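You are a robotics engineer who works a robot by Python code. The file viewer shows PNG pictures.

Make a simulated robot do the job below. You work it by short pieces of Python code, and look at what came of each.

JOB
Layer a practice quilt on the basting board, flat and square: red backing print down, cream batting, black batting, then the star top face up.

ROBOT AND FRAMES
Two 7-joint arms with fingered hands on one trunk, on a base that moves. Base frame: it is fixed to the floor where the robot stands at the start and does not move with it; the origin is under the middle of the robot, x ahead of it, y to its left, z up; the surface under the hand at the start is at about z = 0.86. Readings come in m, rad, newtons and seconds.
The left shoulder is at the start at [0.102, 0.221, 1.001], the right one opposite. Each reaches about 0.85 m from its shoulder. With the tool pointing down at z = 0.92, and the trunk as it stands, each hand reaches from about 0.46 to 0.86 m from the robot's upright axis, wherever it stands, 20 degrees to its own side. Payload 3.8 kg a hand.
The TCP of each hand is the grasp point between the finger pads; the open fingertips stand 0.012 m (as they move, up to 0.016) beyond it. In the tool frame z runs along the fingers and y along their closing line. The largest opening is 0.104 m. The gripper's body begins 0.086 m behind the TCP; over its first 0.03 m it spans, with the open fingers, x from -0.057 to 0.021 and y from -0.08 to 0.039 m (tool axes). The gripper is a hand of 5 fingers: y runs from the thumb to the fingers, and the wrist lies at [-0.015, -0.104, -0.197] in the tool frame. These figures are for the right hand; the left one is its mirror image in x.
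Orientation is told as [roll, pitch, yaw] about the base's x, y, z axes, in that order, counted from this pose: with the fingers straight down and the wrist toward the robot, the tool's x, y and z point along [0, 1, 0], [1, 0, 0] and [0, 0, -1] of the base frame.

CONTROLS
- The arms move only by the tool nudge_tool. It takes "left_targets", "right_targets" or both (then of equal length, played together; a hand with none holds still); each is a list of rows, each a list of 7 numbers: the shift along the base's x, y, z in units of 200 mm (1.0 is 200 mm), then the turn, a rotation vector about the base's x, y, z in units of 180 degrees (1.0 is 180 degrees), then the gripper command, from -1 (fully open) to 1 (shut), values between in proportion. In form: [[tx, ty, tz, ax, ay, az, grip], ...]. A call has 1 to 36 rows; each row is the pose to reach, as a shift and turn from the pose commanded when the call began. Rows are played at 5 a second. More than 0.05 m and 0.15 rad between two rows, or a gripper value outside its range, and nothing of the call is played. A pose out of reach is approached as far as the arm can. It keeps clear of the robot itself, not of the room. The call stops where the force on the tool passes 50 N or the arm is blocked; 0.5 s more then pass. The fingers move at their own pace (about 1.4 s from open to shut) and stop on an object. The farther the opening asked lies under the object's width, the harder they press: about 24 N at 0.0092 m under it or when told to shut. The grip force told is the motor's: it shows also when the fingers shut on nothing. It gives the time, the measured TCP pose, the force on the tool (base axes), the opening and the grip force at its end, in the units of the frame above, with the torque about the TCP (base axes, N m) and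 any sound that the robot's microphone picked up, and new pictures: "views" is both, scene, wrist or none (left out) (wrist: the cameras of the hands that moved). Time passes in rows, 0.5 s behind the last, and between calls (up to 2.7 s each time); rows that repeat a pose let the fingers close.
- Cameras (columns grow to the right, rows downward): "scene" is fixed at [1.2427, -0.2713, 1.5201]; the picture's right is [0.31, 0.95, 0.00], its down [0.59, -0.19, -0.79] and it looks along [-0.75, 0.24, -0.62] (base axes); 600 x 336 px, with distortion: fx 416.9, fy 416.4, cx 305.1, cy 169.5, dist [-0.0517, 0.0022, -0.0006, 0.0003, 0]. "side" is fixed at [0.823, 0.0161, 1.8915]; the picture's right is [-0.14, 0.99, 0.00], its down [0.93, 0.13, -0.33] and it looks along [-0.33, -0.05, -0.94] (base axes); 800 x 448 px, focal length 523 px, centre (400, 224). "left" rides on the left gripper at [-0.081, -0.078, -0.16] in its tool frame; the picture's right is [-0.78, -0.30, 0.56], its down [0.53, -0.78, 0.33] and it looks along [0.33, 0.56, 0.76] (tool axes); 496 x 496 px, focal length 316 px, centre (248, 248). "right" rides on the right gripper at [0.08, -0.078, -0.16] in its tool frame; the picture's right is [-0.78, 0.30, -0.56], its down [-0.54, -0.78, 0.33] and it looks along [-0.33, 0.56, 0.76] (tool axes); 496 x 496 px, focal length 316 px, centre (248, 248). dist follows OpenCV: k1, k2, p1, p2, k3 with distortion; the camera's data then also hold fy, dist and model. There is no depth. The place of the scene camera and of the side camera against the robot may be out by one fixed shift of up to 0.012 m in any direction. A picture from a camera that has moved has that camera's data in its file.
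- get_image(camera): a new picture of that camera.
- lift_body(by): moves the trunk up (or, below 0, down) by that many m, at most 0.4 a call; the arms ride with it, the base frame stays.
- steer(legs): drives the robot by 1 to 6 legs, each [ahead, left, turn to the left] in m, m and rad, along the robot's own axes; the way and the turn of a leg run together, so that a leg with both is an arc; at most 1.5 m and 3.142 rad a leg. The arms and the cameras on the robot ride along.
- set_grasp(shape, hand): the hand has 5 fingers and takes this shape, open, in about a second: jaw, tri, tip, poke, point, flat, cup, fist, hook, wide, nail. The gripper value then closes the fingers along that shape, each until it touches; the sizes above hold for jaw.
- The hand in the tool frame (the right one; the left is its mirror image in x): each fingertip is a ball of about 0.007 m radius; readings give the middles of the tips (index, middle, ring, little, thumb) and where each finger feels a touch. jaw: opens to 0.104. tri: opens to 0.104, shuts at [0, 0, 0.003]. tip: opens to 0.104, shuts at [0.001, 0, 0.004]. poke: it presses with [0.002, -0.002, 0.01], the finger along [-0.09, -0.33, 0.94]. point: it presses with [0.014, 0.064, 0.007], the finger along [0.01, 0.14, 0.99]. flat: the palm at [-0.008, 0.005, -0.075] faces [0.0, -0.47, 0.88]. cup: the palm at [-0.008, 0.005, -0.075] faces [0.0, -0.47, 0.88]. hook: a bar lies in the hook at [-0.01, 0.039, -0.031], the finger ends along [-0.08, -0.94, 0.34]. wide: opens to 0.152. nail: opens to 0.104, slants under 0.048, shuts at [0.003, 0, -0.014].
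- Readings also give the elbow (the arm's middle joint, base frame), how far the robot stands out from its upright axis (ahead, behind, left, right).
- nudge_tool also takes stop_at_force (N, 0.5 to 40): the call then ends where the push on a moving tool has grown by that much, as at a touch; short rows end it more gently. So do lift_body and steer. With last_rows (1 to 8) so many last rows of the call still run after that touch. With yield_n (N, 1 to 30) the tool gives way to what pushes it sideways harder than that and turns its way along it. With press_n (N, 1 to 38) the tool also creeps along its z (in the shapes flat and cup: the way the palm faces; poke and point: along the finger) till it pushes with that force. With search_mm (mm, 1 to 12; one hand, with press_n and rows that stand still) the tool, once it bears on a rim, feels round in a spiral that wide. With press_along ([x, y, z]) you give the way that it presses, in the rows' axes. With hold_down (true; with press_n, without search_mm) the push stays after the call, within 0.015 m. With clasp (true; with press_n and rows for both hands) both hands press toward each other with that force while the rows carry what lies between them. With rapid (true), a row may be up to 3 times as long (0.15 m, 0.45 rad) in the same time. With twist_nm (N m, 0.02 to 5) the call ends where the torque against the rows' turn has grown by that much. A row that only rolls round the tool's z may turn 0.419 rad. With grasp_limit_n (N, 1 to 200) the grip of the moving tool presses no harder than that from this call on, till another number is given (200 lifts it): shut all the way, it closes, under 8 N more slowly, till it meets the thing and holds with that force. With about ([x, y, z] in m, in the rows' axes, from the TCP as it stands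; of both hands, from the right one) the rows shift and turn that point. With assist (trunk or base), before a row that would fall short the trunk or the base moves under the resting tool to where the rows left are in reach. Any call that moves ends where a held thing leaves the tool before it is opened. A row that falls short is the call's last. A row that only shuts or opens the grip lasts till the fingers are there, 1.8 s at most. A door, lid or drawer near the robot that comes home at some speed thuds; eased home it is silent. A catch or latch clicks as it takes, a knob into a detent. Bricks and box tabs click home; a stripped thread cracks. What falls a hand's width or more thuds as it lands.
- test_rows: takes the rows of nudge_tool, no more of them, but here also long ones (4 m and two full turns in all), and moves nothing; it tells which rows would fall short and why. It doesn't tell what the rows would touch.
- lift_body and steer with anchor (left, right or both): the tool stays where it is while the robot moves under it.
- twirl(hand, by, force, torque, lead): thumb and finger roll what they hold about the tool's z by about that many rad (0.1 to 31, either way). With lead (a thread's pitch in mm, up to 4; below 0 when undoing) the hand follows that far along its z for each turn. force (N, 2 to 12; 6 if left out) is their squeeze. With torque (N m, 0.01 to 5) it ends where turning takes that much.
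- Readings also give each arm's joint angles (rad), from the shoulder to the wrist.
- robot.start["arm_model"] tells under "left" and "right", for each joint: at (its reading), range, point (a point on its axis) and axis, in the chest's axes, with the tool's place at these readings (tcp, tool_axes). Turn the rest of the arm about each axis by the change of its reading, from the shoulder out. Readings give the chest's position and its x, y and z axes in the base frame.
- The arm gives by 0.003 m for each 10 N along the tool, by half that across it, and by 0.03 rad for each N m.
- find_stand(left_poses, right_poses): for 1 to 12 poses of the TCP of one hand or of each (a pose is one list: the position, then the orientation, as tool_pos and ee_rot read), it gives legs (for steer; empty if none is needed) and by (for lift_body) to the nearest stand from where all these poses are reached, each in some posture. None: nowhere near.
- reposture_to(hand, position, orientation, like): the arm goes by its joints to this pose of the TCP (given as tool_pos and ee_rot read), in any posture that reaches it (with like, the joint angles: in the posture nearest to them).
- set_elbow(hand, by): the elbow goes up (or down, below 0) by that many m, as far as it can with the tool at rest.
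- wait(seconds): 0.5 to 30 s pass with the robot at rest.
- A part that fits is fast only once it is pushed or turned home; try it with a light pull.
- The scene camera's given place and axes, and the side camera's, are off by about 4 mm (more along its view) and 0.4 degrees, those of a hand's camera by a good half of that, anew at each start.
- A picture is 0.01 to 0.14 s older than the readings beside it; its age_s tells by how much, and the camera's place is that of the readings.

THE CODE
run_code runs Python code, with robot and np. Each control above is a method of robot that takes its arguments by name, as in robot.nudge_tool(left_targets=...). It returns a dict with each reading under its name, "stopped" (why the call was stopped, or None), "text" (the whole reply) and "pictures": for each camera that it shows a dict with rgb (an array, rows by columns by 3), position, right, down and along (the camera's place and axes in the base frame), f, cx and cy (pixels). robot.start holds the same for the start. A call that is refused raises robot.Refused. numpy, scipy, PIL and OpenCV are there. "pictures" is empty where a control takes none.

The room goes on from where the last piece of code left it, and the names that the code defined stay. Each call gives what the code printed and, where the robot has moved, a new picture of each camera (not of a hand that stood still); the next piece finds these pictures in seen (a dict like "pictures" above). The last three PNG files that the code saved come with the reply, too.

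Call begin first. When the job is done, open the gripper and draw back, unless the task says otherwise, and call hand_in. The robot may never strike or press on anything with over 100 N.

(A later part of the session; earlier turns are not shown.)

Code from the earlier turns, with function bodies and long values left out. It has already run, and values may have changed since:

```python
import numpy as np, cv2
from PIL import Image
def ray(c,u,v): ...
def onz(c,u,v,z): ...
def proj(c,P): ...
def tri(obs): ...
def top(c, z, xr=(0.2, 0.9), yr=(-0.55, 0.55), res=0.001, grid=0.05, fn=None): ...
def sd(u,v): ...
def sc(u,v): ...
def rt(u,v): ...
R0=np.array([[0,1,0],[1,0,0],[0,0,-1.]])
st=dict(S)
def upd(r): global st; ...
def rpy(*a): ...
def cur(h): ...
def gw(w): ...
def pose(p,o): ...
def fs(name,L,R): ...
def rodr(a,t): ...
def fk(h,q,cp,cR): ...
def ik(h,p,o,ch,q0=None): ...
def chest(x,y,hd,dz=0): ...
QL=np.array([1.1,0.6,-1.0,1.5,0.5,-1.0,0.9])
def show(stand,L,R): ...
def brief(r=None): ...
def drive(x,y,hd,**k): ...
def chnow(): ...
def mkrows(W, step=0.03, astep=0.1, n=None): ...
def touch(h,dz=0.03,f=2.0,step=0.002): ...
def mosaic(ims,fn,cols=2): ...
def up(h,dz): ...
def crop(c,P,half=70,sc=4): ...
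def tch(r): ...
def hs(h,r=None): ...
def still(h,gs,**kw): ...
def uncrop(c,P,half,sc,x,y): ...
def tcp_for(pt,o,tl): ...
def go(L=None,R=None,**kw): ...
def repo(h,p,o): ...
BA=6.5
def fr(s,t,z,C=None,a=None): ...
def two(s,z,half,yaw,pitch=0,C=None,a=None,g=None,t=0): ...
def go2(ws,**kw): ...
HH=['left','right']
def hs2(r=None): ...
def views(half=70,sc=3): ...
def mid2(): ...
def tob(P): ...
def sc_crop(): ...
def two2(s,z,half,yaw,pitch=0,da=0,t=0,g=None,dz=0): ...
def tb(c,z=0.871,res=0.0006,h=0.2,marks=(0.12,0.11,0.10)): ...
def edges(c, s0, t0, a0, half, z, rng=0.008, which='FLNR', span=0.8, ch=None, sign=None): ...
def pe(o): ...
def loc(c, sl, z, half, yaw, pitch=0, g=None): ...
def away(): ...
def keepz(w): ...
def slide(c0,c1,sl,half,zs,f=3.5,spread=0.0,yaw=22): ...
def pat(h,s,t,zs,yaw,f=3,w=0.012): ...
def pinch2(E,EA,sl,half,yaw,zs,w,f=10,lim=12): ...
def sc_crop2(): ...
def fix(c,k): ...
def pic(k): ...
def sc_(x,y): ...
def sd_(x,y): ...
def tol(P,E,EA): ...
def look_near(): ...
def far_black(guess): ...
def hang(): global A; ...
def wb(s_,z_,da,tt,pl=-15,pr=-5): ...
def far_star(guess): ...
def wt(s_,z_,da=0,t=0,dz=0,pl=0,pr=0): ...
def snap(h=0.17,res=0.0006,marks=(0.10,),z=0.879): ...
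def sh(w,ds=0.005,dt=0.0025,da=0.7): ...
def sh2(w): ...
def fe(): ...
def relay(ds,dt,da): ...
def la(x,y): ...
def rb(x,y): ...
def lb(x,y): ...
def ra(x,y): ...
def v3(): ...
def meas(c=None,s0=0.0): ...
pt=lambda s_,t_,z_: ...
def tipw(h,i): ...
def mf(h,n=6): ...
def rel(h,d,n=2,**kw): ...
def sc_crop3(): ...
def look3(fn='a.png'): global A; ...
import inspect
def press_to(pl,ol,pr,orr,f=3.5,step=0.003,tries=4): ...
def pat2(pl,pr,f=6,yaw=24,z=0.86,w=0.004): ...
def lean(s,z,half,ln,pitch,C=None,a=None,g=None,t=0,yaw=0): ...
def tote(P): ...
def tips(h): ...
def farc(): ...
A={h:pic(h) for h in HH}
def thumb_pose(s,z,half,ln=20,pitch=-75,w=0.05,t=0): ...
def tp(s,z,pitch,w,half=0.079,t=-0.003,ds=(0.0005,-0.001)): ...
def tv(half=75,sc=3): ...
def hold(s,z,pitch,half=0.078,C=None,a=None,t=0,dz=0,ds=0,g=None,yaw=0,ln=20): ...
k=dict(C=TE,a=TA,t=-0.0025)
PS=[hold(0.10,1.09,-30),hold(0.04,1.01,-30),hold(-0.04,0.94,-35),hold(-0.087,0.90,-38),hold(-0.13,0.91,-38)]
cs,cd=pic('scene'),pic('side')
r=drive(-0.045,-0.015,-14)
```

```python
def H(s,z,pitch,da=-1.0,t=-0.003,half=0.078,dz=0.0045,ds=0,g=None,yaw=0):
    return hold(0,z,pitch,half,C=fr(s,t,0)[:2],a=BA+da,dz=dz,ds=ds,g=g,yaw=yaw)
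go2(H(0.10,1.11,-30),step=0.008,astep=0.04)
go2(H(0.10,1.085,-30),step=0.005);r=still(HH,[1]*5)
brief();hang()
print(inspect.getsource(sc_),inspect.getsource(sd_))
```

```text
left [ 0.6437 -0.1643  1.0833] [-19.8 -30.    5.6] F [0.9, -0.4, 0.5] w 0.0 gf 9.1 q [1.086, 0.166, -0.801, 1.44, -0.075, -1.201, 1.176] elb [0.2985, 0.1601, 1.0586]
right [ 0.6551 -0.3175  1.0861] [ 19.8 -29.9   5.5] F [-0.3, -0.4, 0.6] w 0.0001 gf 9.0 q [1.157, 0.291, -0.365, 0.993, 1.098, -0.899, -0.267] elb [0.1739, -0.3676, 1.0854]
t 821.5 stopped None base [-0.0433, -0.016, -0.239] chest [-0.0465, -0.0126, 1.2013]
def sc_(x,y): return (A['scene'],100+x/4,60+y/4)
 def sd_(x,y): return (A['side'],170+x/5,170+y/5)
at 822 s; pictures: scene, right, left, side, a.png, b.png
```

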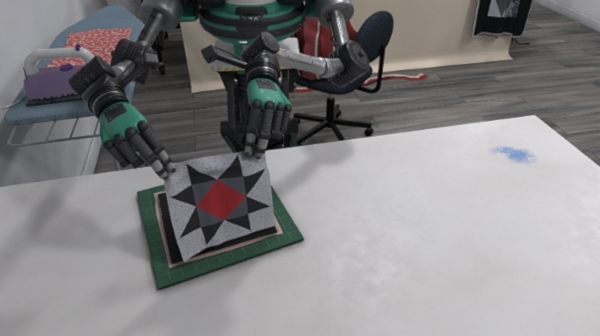

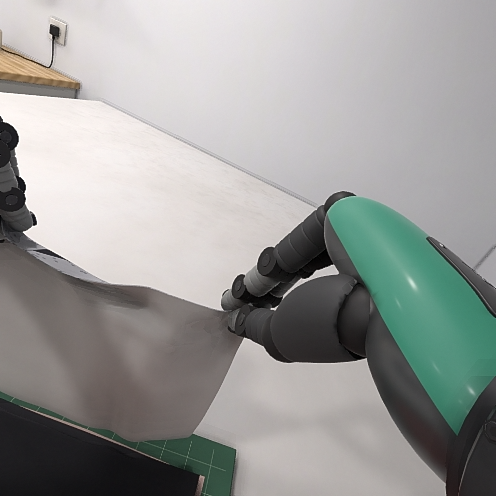

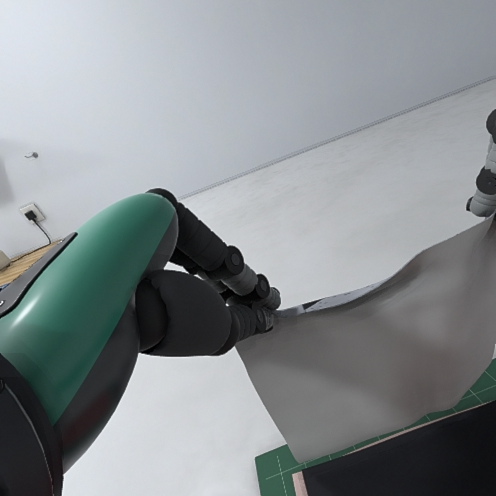

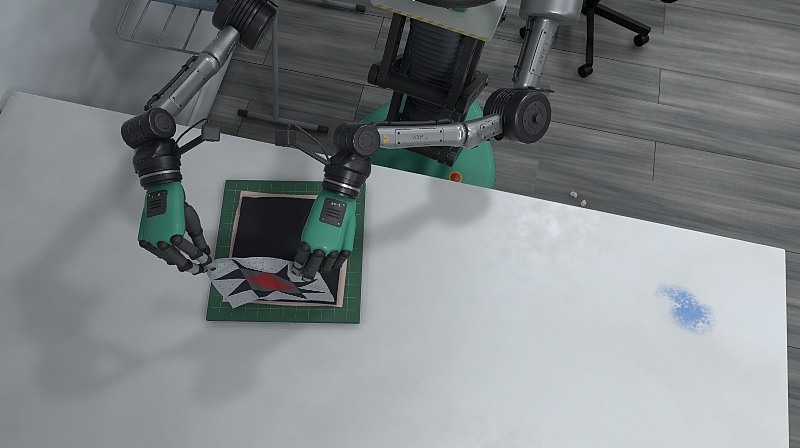

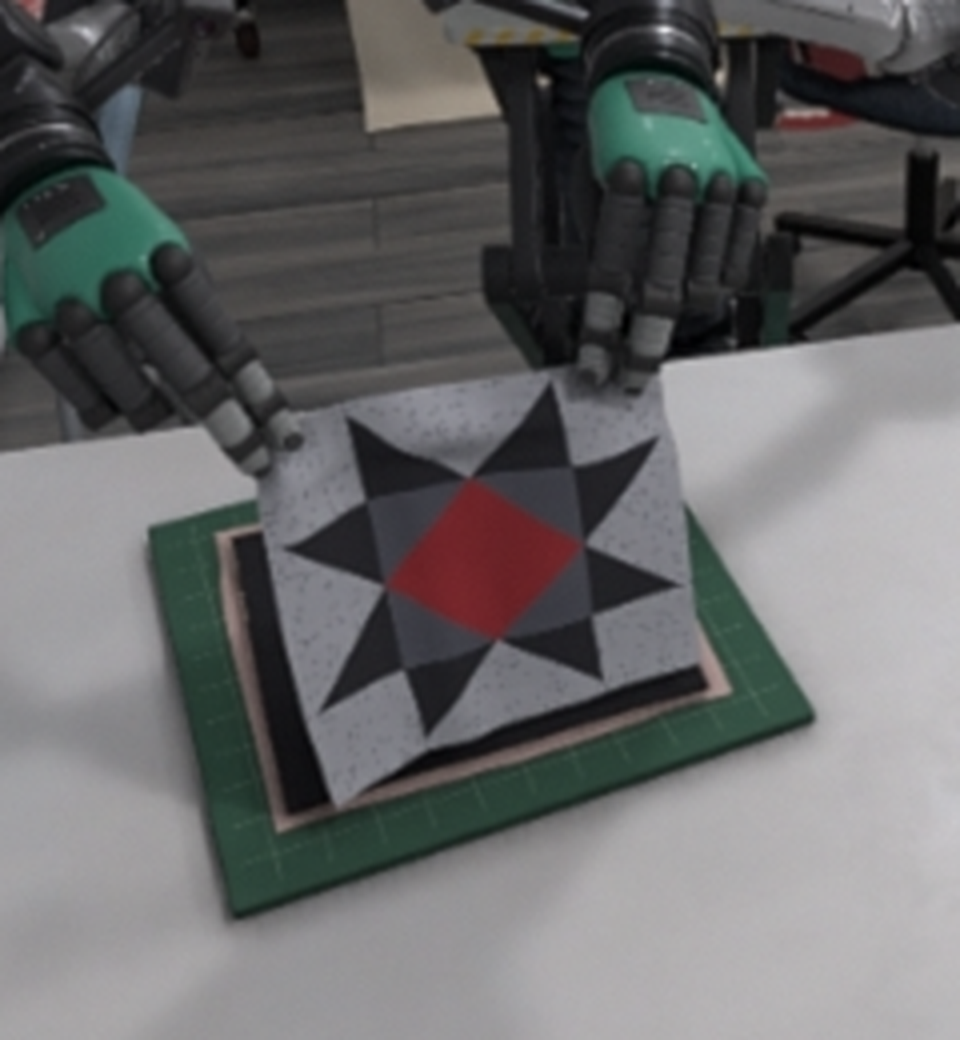

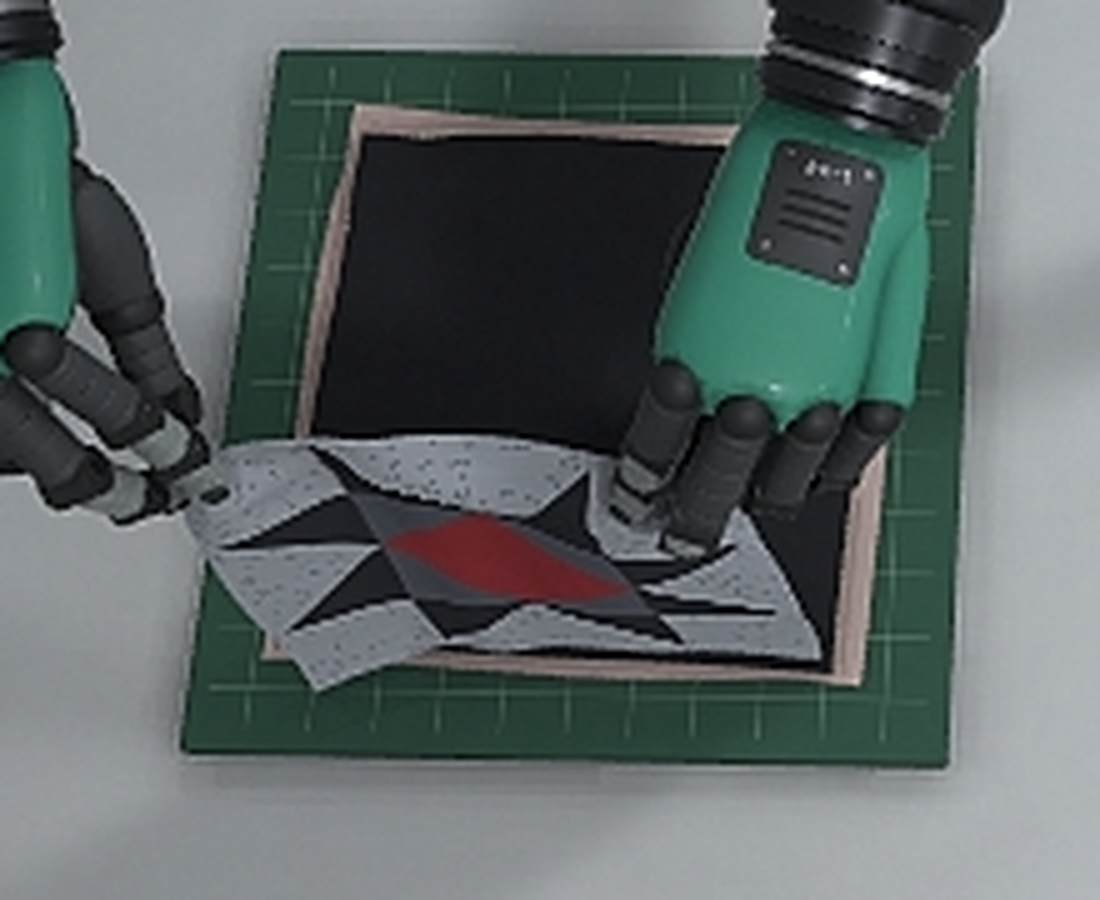

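```python
for n,obs in[('BR',[sc_(337,808),sd_(318,690),(A['right'],190,437)]),('BL',[sc_(700,664),sd_(821,660),(A['left'],298,462)]),('sR',[sc_(428,747),sd_(449,644)]),('sL',[sc_(603,688),sd_(685,648)]),('tR',[sc_(349,416),sd_(310,448)]),('tL',[sc_(552,382),sd_(588,470)])]:
    X,e=tri(obs);print(n,tob(X),e)
for h in HH: print(tob(cur(h)[0]))
```

```text
BR [ 0.1293 -0.0917  0.8944] [0.0016, 0.0016, 0.0032]
BL [0.1139 0.1016 0.8962] [0.0004, 0.0009, 0.0007]
sR [ 0.1105 -0.0412  0.8954] [0.0005, 0.0005]
sL [0.1101 0.0499 0.897 ] [0.0003, 0.0003]
tR [ 0.0846 -0.0414  1.0828] [0.0004, 0.0004]
tL [0.0885 0.0477 1.0766] [0.0011, 0.0011]
[0.1023 0.0746 1.0833]
[ 0.0963 -0.0789  1.0861]
at 822 s; pictures: none, as the robot has not moved
```

```python
pe(edges(cd,0,0,-1,0.108,0.877,rng=0.007,which='FLNR',ch=(1,0,0)))
pe(edges(cd,0,0,0,0.15,0.870,rng=0.006,which='FLNR'))
```

```text
{'F': (0.1112, -1.5, 0.0003, 41), 'L': (0.1083, -1.8, 0.0008, 36), 'N': (0.1077, -2.3, 0.0009, 37), 'R': (0.1114, -2.2, 0.0004, 38)}
{'F': (0.1504, 0.4, 0.0003, 41), 'L': (0.15, 0.3, 0.0004, 41), 'N': (0.1502, 0.2, 0.0003, 41), 'R': (0.1501, 0.3, 0.0004, 41)}
at 822 s; pictures: none, as the robot has not moved
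```

```python
ZS=0.8775
def W(h,s0=0.088,t=-0.009,da=-1.5,pitch=-30,d=None,**kw):
    d=(0.1895-h) if d is None else d
    return H(s0-max(d,0),ZS+h,pitch,da=da,t=t+max(d,0)*0.026,**kw)
go2(W(0.2,dz=0.004),step=0.003);still(HH,[1]*6)
go2([W(0.189,dz=0.004),W(0.135,dz=0.004)],step=0.003);still(HH,[1]*3)
hang();meas(A['side'])
Image.fromarray(tb(A['side'],0.879,0.0004,0.16,(0.10,))).save('c.png')
```

```text
top  {'F': (0.096, -0.3, 0.0005, 40)}
black{'F': (0.1112, -1.5, 0.0003, 40)}
red  {'F': (0.116, -1.3, 0.001, 41)}
at 832 s; pictures: scene, right, left, side, a.png, b.png, c.png
```

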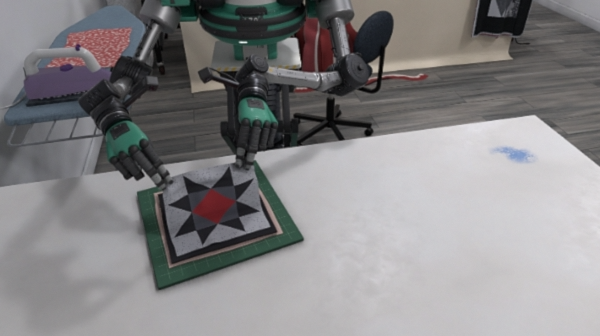

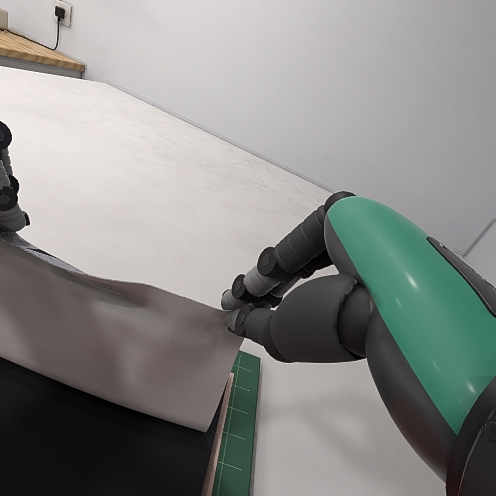

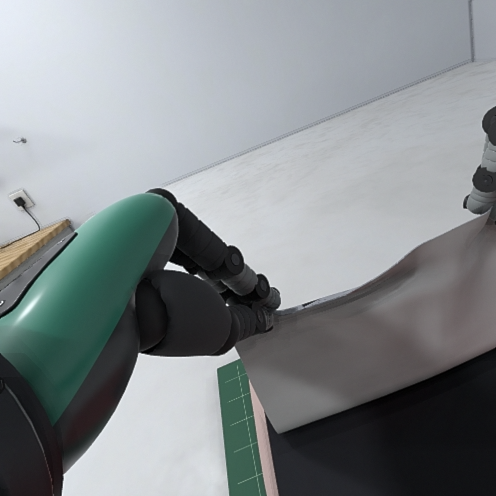

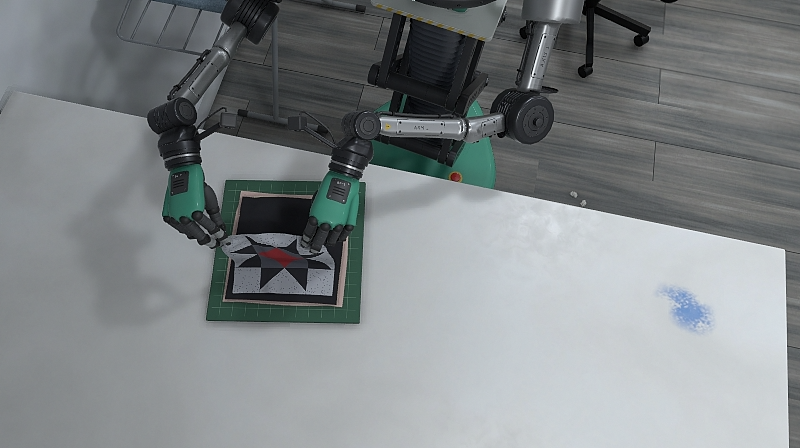

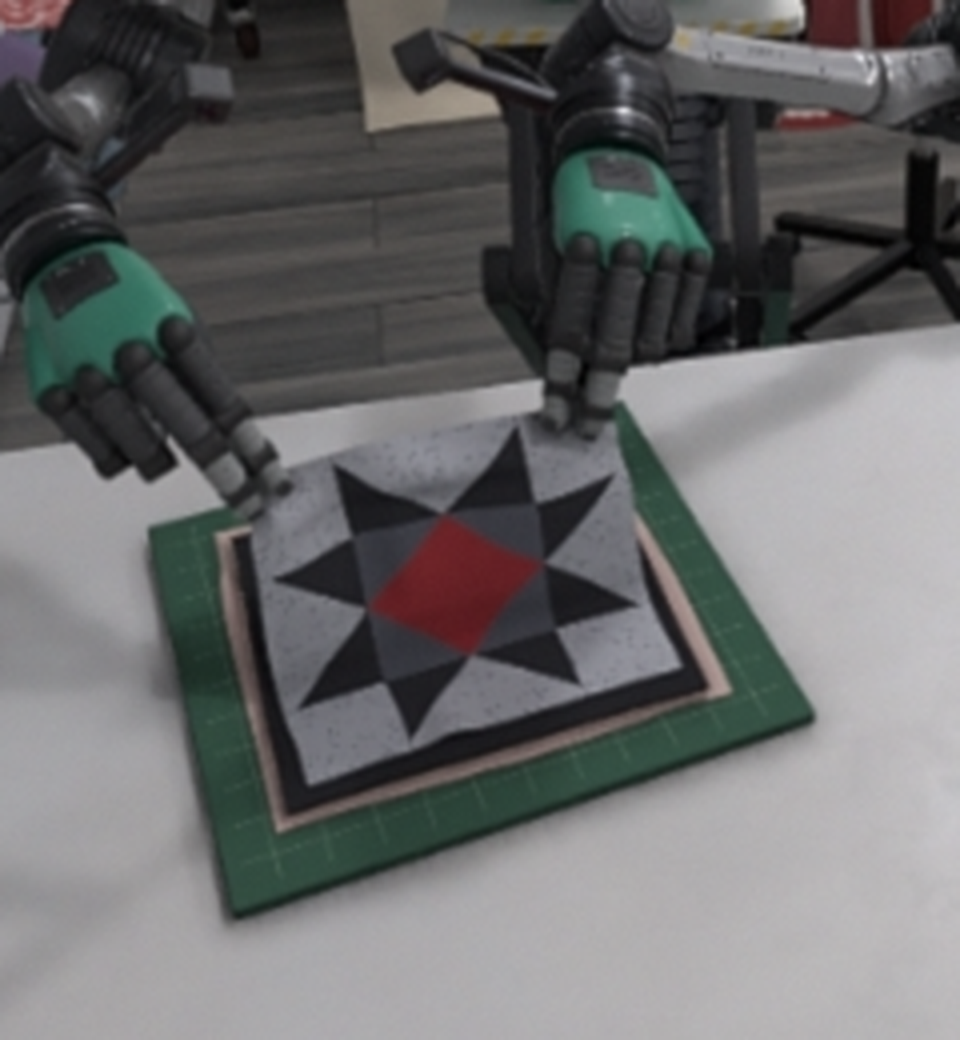

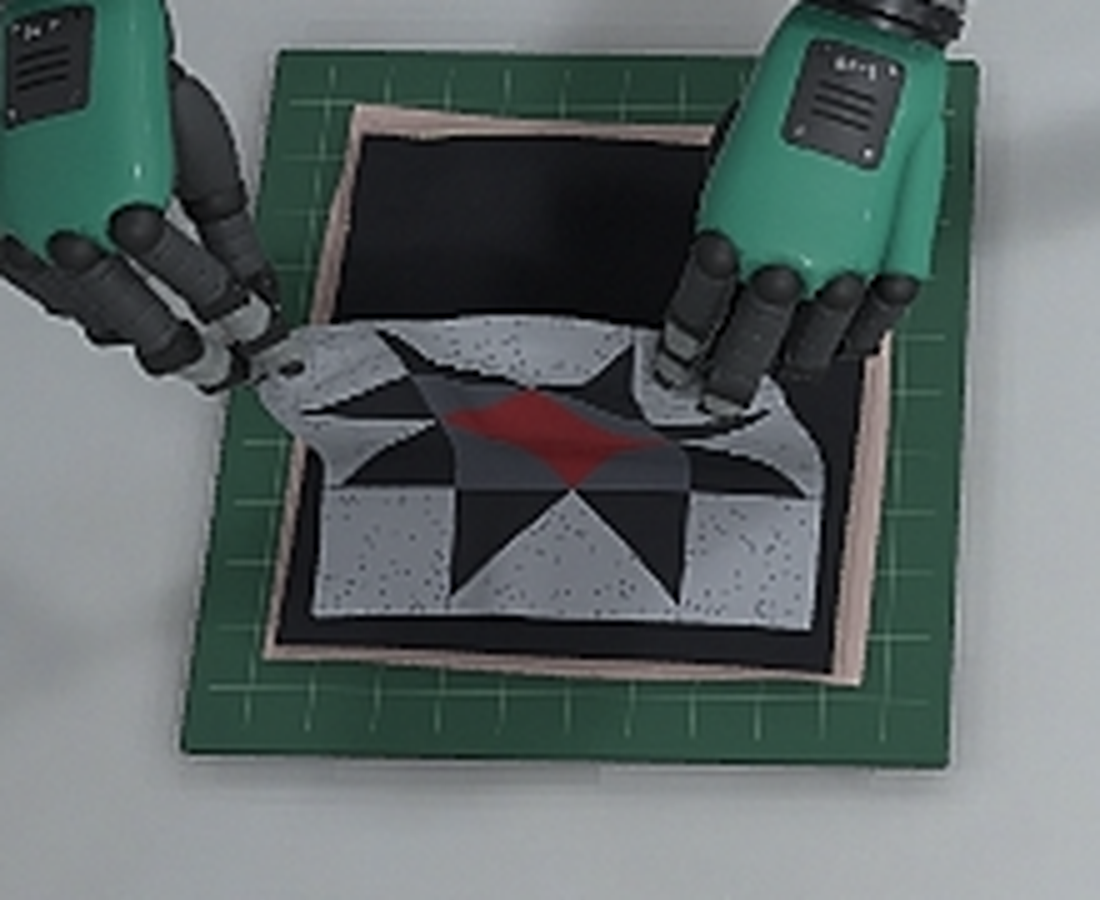

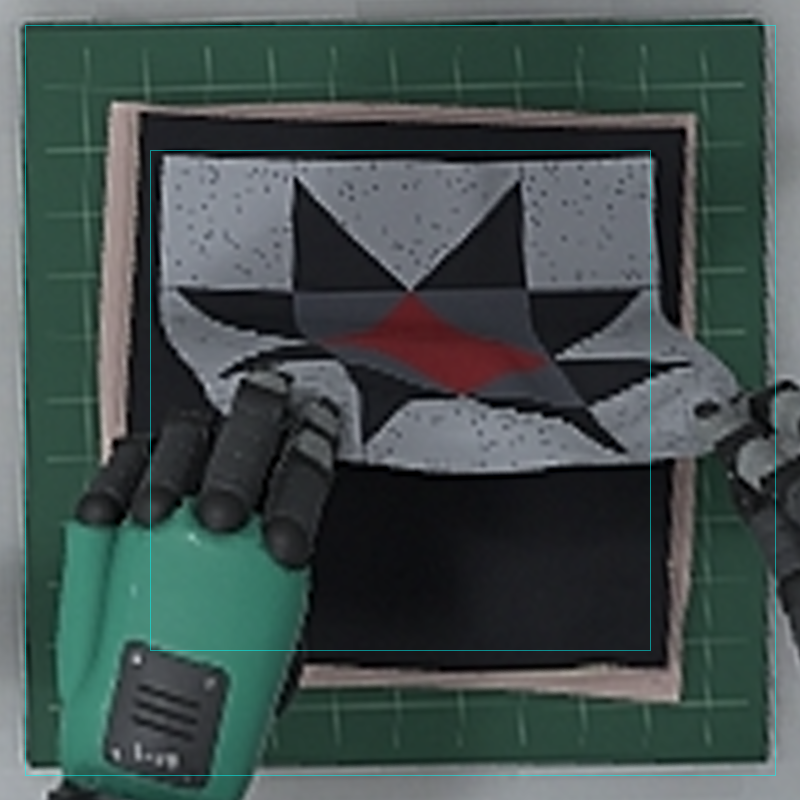

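```python
go2([W(0.189,dz=0.004),W(0.205,dz=0.004)],step=0.004)
kw4=dict(s0=0.093,t=-0.0105,da=-2.7,dz=0.004)
go2(W(0.2,**kw4),step=0.002);still(HH,[1]*6)
go2([W(0.189,**kw4),W(0.135,**kw4)],step=0.003);still(HH,[1]*3)
c=pic('side');meas(c)
Image.fromarray(tb(c,0.879,0.0004,0.16,(0.10,))).save('c.png')
for h in HH: print(tob(cur(h)[0]))
```

```text
top  {'F': (0.1027, -1.2, 0.0004, 34)}
black{'F': (0.1112, -1.5, 0.0003, 41)}
red  {'F': (0.116, -1.3, 0.001, 41)}
[0.0433 0.0669 1.0087]
[ 0.0361 -0.0867  1.0151]
at 847 s; pictures: scene, left, side, c.png
```

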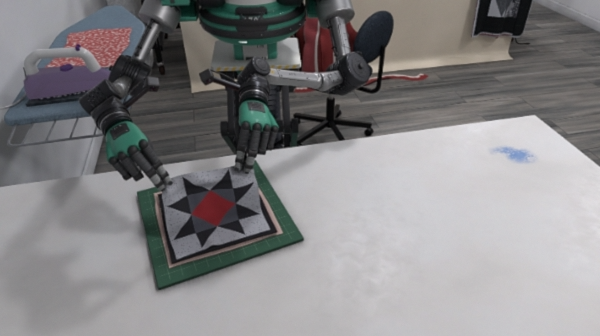

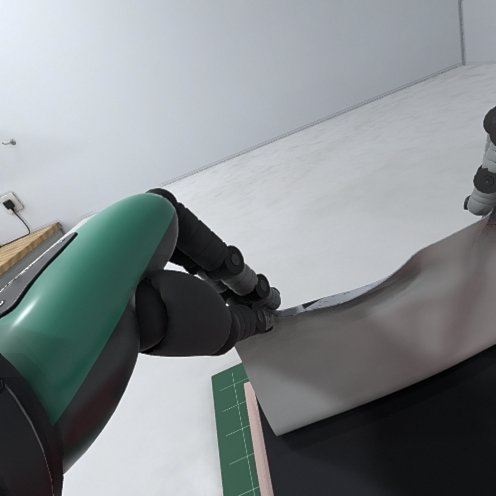

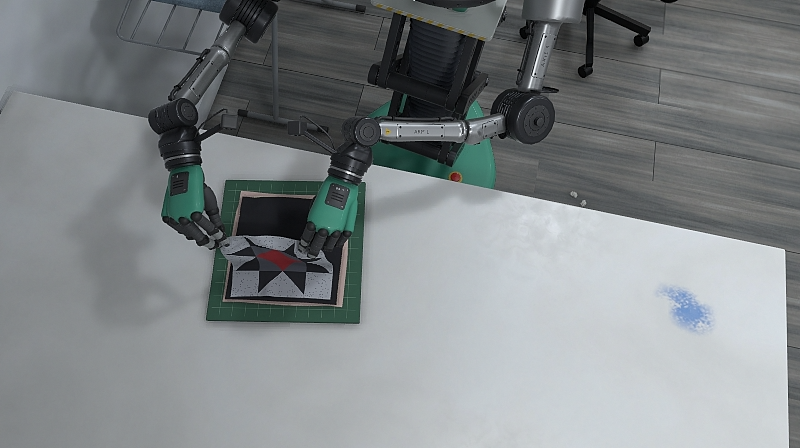

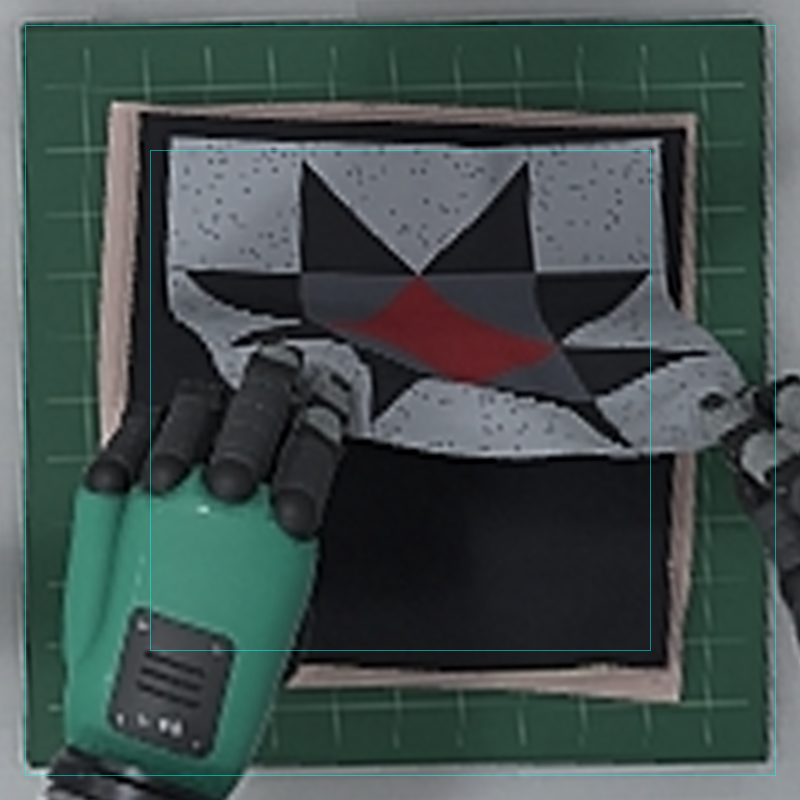

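```python
def V(h,d,pitch,dz,t,da=-2.9,**kw): return H(0.1057-d,ZS+h,pitch,da=da,t=t,dz=dz,**kw)
go2([V(0.10,0.102,-32,0.003,-0.008),V(0.075,0.128,-34,0.002,-0.007)],step=0.003)
c=pic('side');meas(c);i1=tb(c,0.879,0.0005,0.16,(0.10,))
go2([V(0.045,0.161,-37,0.001,-0.006)],step=0.003)
c=pic('side');meas(c);i2=tb(c,0.879,0.0005,0.16,(0.10,))
mosaic([i1,i2],'c.png',2);brief()
```

```text
top  {'F': (0.1028, -1.0, 0.0004, 37)}
black{'F': (0.1112, -1.5, 0.0003, 40)}
red  {'F': (0.116, -1.3, 0.001, 41)}
top  {'F': (0.1028, -1.1, 0.0003, 35)}
black{'F': (0.1113, -1.6, 0.0003, 41)}
red  {'F': (0.116, -1.3, 0.001, 41)}
left [ 0.4921 -0.1833  0.9222] [-20.1 -37.    3.4] F [0.9, -0.9, 0.0] w 0.0 gf 9.0 q [0.642, 0.26, -1.084, 1.758, -0.613, -1.22, 1.539] elb [0.2164, 0.2019, 0.9597]
right [ 0.5023 -0.3418  0.922 ] [ 20.  -37.3   3.6] F [-0.2, 0.5, 0.2] w 0.0001 gf 9.1 q [0.33, 0.546, -0.171, 1.635, 1.335, -0.593, -0.476] elb [-0.0121, -0.4033, 0.9608]
t 857.6 stopped None base [-0.0433, -0.016, -0.239] chest [-0.0471, -0.013, 1.2004]
at 858 s; pictures: scene, right, left, side, c.png
```

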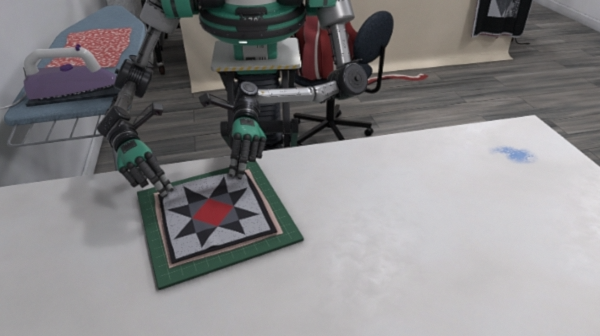

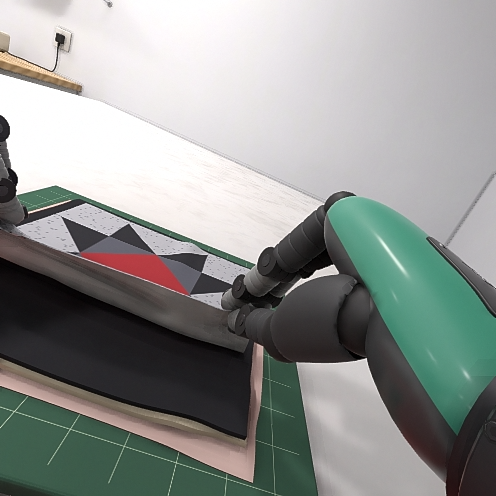

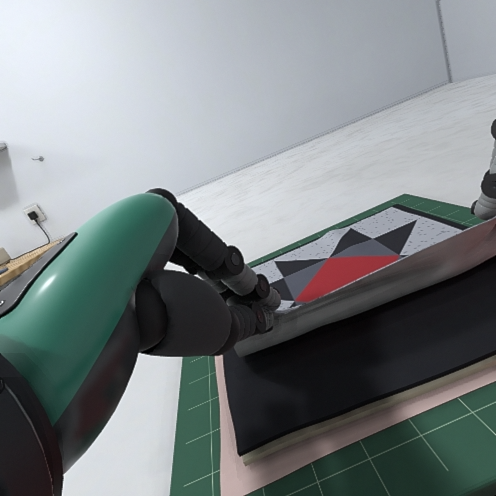

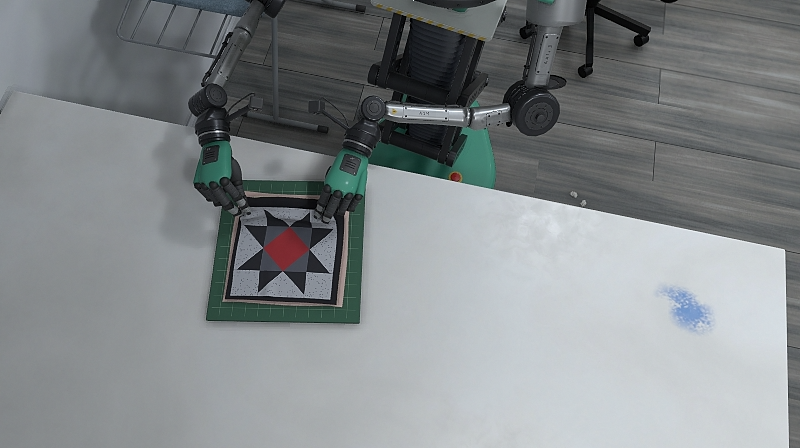

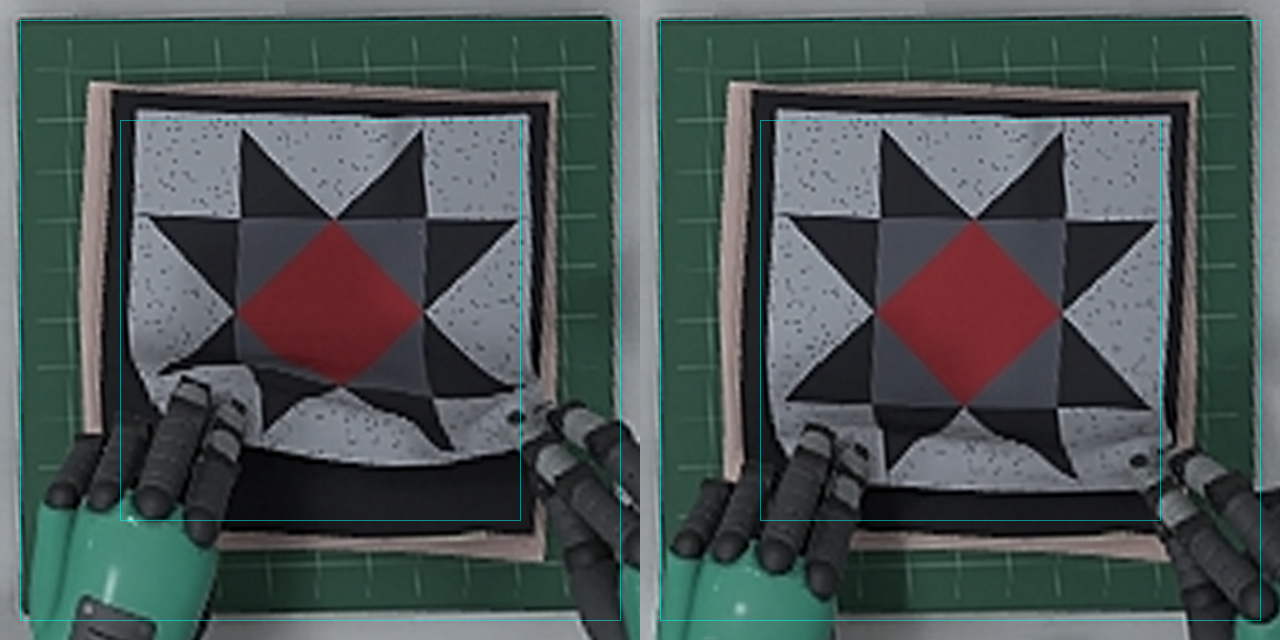

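```python
go2([V(0.032,0.174,-40,0.0,-0.0055),V(0.023,0.1825,-43,0.0,-0.005)],step=0.002,astep=0.03)
c=pic('side');meas(c)
Image.fromarray(tb(c,0.879,0.0004,0.16,(0.10,))).save('c.png');brief();hs2()
for h in HH: print(tob(cur(h)[0]),[tipw(h,i) for i in(0,1,4)])
mosaic(views(110,3),'a.png',2)
```

```text
top  {'F': (0.1023, -1.6, 0.0003, 41)}
black{'F': (0.1112, -1.6, 0.0003, 40)}
red  {'F': (0.116, -1.3, 0.001, 41)}
left [ 0.4706 -0.1859  0.9   ] [-19.8 -43.1   3.1] F [-0.8, 0.1, -0.3] w 0.0 gf 9.4 q [0.597, 0.264, -1.18, 1.721, -0.819, -1.223, 1.663] elb [0.2009, 0.2051, 0.9511]
right [ 0.4795 -0.3411  0.9   ] [ 19.6 -42.9   3.6] F [0.1, -0.8, 0.0] w 0.0001 gf 9.0 q [0.188, 0.494, -0.094, 1.656, 1.548, -0.527, -0.794] elb [-0.0403, -0.3804, 0.9469]
t 861.3 stopped None base [-0.0433, -0.016, -0.239] chest [-0.0476, -0.013, 1.2026]
left [0.4706, -0.1859, 0.9] F [-0.8, 0.1, -0.3] T [-0.02, 0.0, 0.01] w 0.0 gf 9.4  [[-0.01, 0.0004, 0.0025], [0.0096, 0.0032, 0.0055], [0.0012, -0.0071, 0.004]]
right [0.4795, -0.3411, 0.9] F [0.1, -0.8, 0.0] T [0.01, 0.01, 0.02] w 0.0001 gf 9.0  [[0.0085, 0.0015, 0.004], [-0.0078, 0.0004, 0.005], [-0.0004, -0.0055, 0.0045]]
[-0.0721  0.0727  0.9   ] [array([-0.0732,  0.0625,  0.901 ]), array([-0.0636,  0.0794,  0.896 ]), array([-0.0745,  0.0726,  0.8921])]
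[-0.0809 -0.0825  0.9   ] [array([-0.0787, -0.0732,  0.9003]), array([-0.0759, -0.0884,  0.8949]), array([-0.0818, -0.0813,  0.8931])]
at 861 s; pictures: scene, right, left, side, c.png, a.png
```

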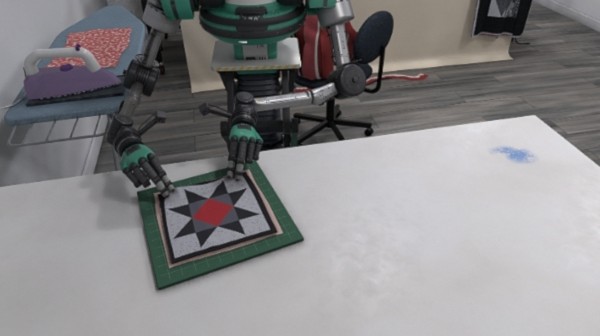

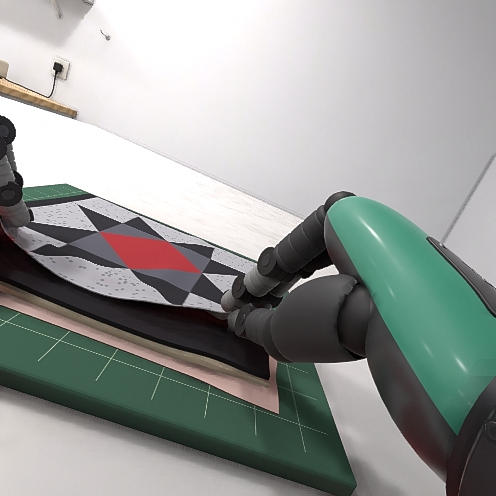

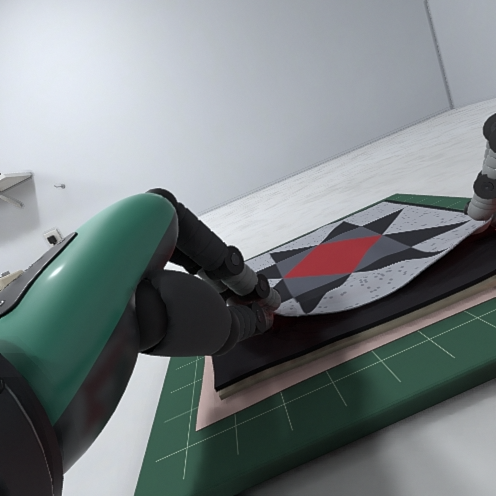

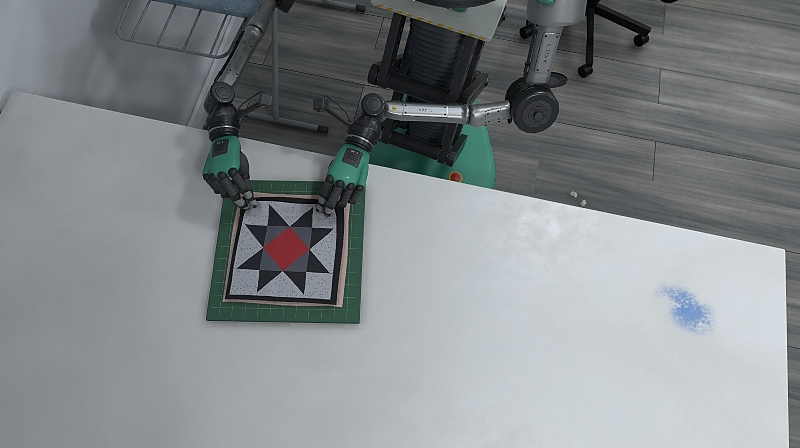

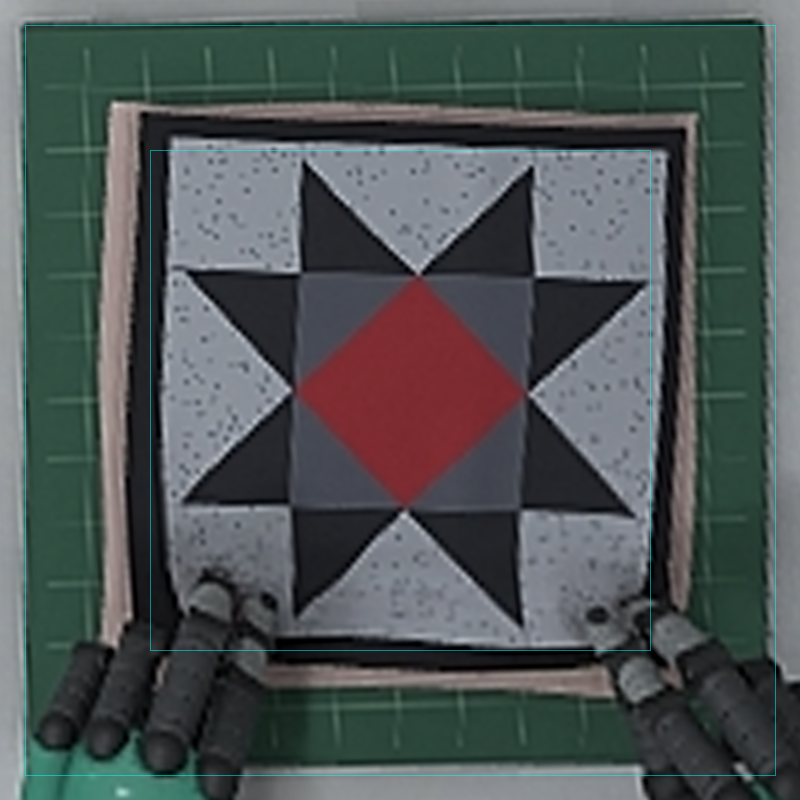

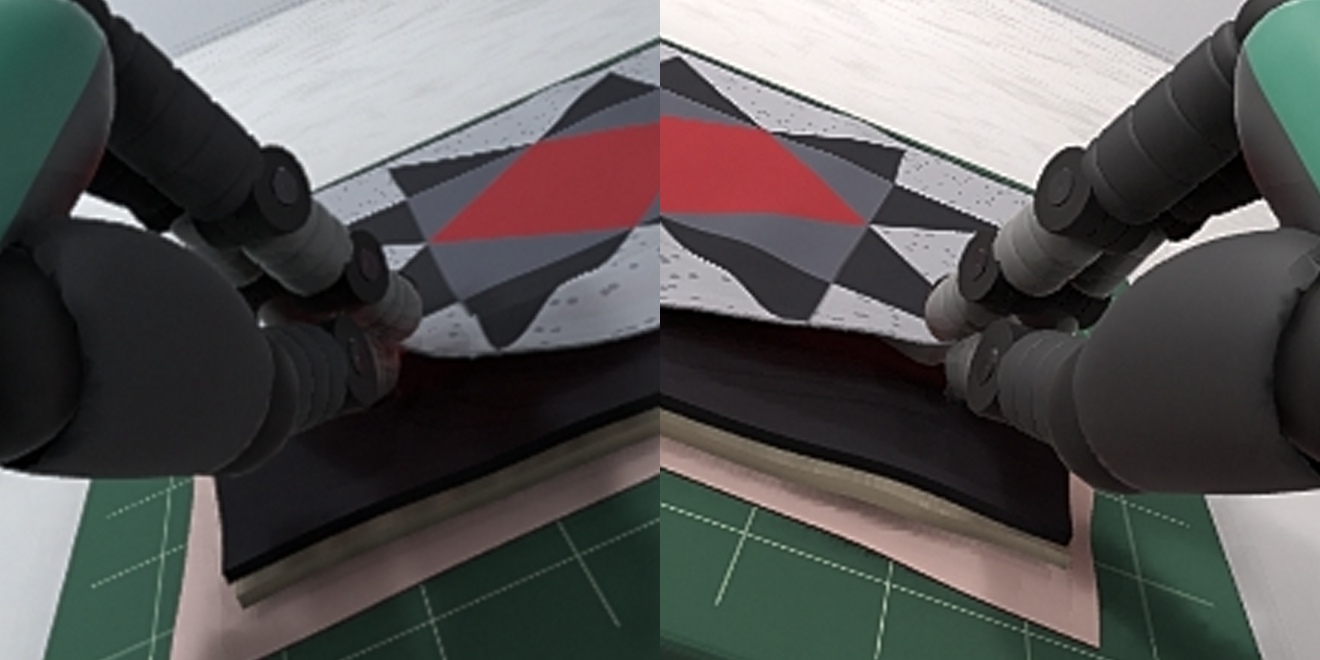

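```python
P0=V(0.023,0.1825,-43,0.0,-0.005)
def opened(w,back=0,out=0,upz=0):
    o_=[]
    for (p,o,_),sg in zip(P0,(1,-1)):
        ty=o.as_matrix()@R0@np.array([0,1.0,0])
        o_.append((p+ty*(w/2+0.002)+fr(-back,sg*out,upz,(0,0),BA-1.5),o,gw(w)))
    return tuple(o_)
r=go2([opened(0.006),opened(0.012),opened(0.018),opened(0.024)],step=0.006)
r=still(HH,[gw(0.024)]*2)
i1=views(110,3)
for h in HH: print(tob(cur(h)[0]),[tipw(h,i) for i in(0,1,4)])
r=go2([opened(0.024,0.018,0.004),opened(0.024,0.04,0.006,0.003)],step=0.003)
i2=views(110,3)
mosaic(i1+i2,'a.png',2)
c=pic('side');meas(c)
Image.fromarray(tb(c,0.879,0.0004,0.16,(0.10,))).save('c.png');brief()
```

```text
[-0.0636  0.0715  0.9115] [array([-0.0504,  0.0607,  0.923 ]), array([-0.0452,  0.0773,  0.9196]), array([-0.0762,  0.0712,  0.8958])]
[-0.0711 -0.0825  0.9113] [array([-0.0554, -0.0732,  0.925 ]), array([-0.0528, -0.0902,  0.9188]), array([-0.084 , -0.0802,  0.8959])]
top  {'F': (0.1024, -1.6, 0.0003, 41)}
black{'F': (0.1113, -1.5, 0.0003, 40)}
red  {'F': (0.116, -1.3, 0.001, 41)}
left [ 0.4403 -0.1834  0.913 ] [-20.5 -43.    4. ] F [0.3, 0.0, -0.1] w 0.0253 gf 0.1 q [0.562, 0.278, -1.203, 1.827, -0.838, -1.304, 1.628] elb [0.1954, 0.2087, 0.9468]
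right [ 0.4509 -0.3512  0.9129] [ 20.1 -42.7   4. ] F [0.9, -0.9, -0.4] w 0.024 gf 0.2 q [0.098, 0.548, -0.026, 1.758, 1.571, -0.55, -0.756] elb [-0.0641, -0.3907, 0.95]
t 866.4 stopped None base [-0.0432, -0.016, -0.239] chest [-0.0475, -0.013, 1.2021]
at 866 s; pictures: scene, right, left, side, a.png, c.png
```

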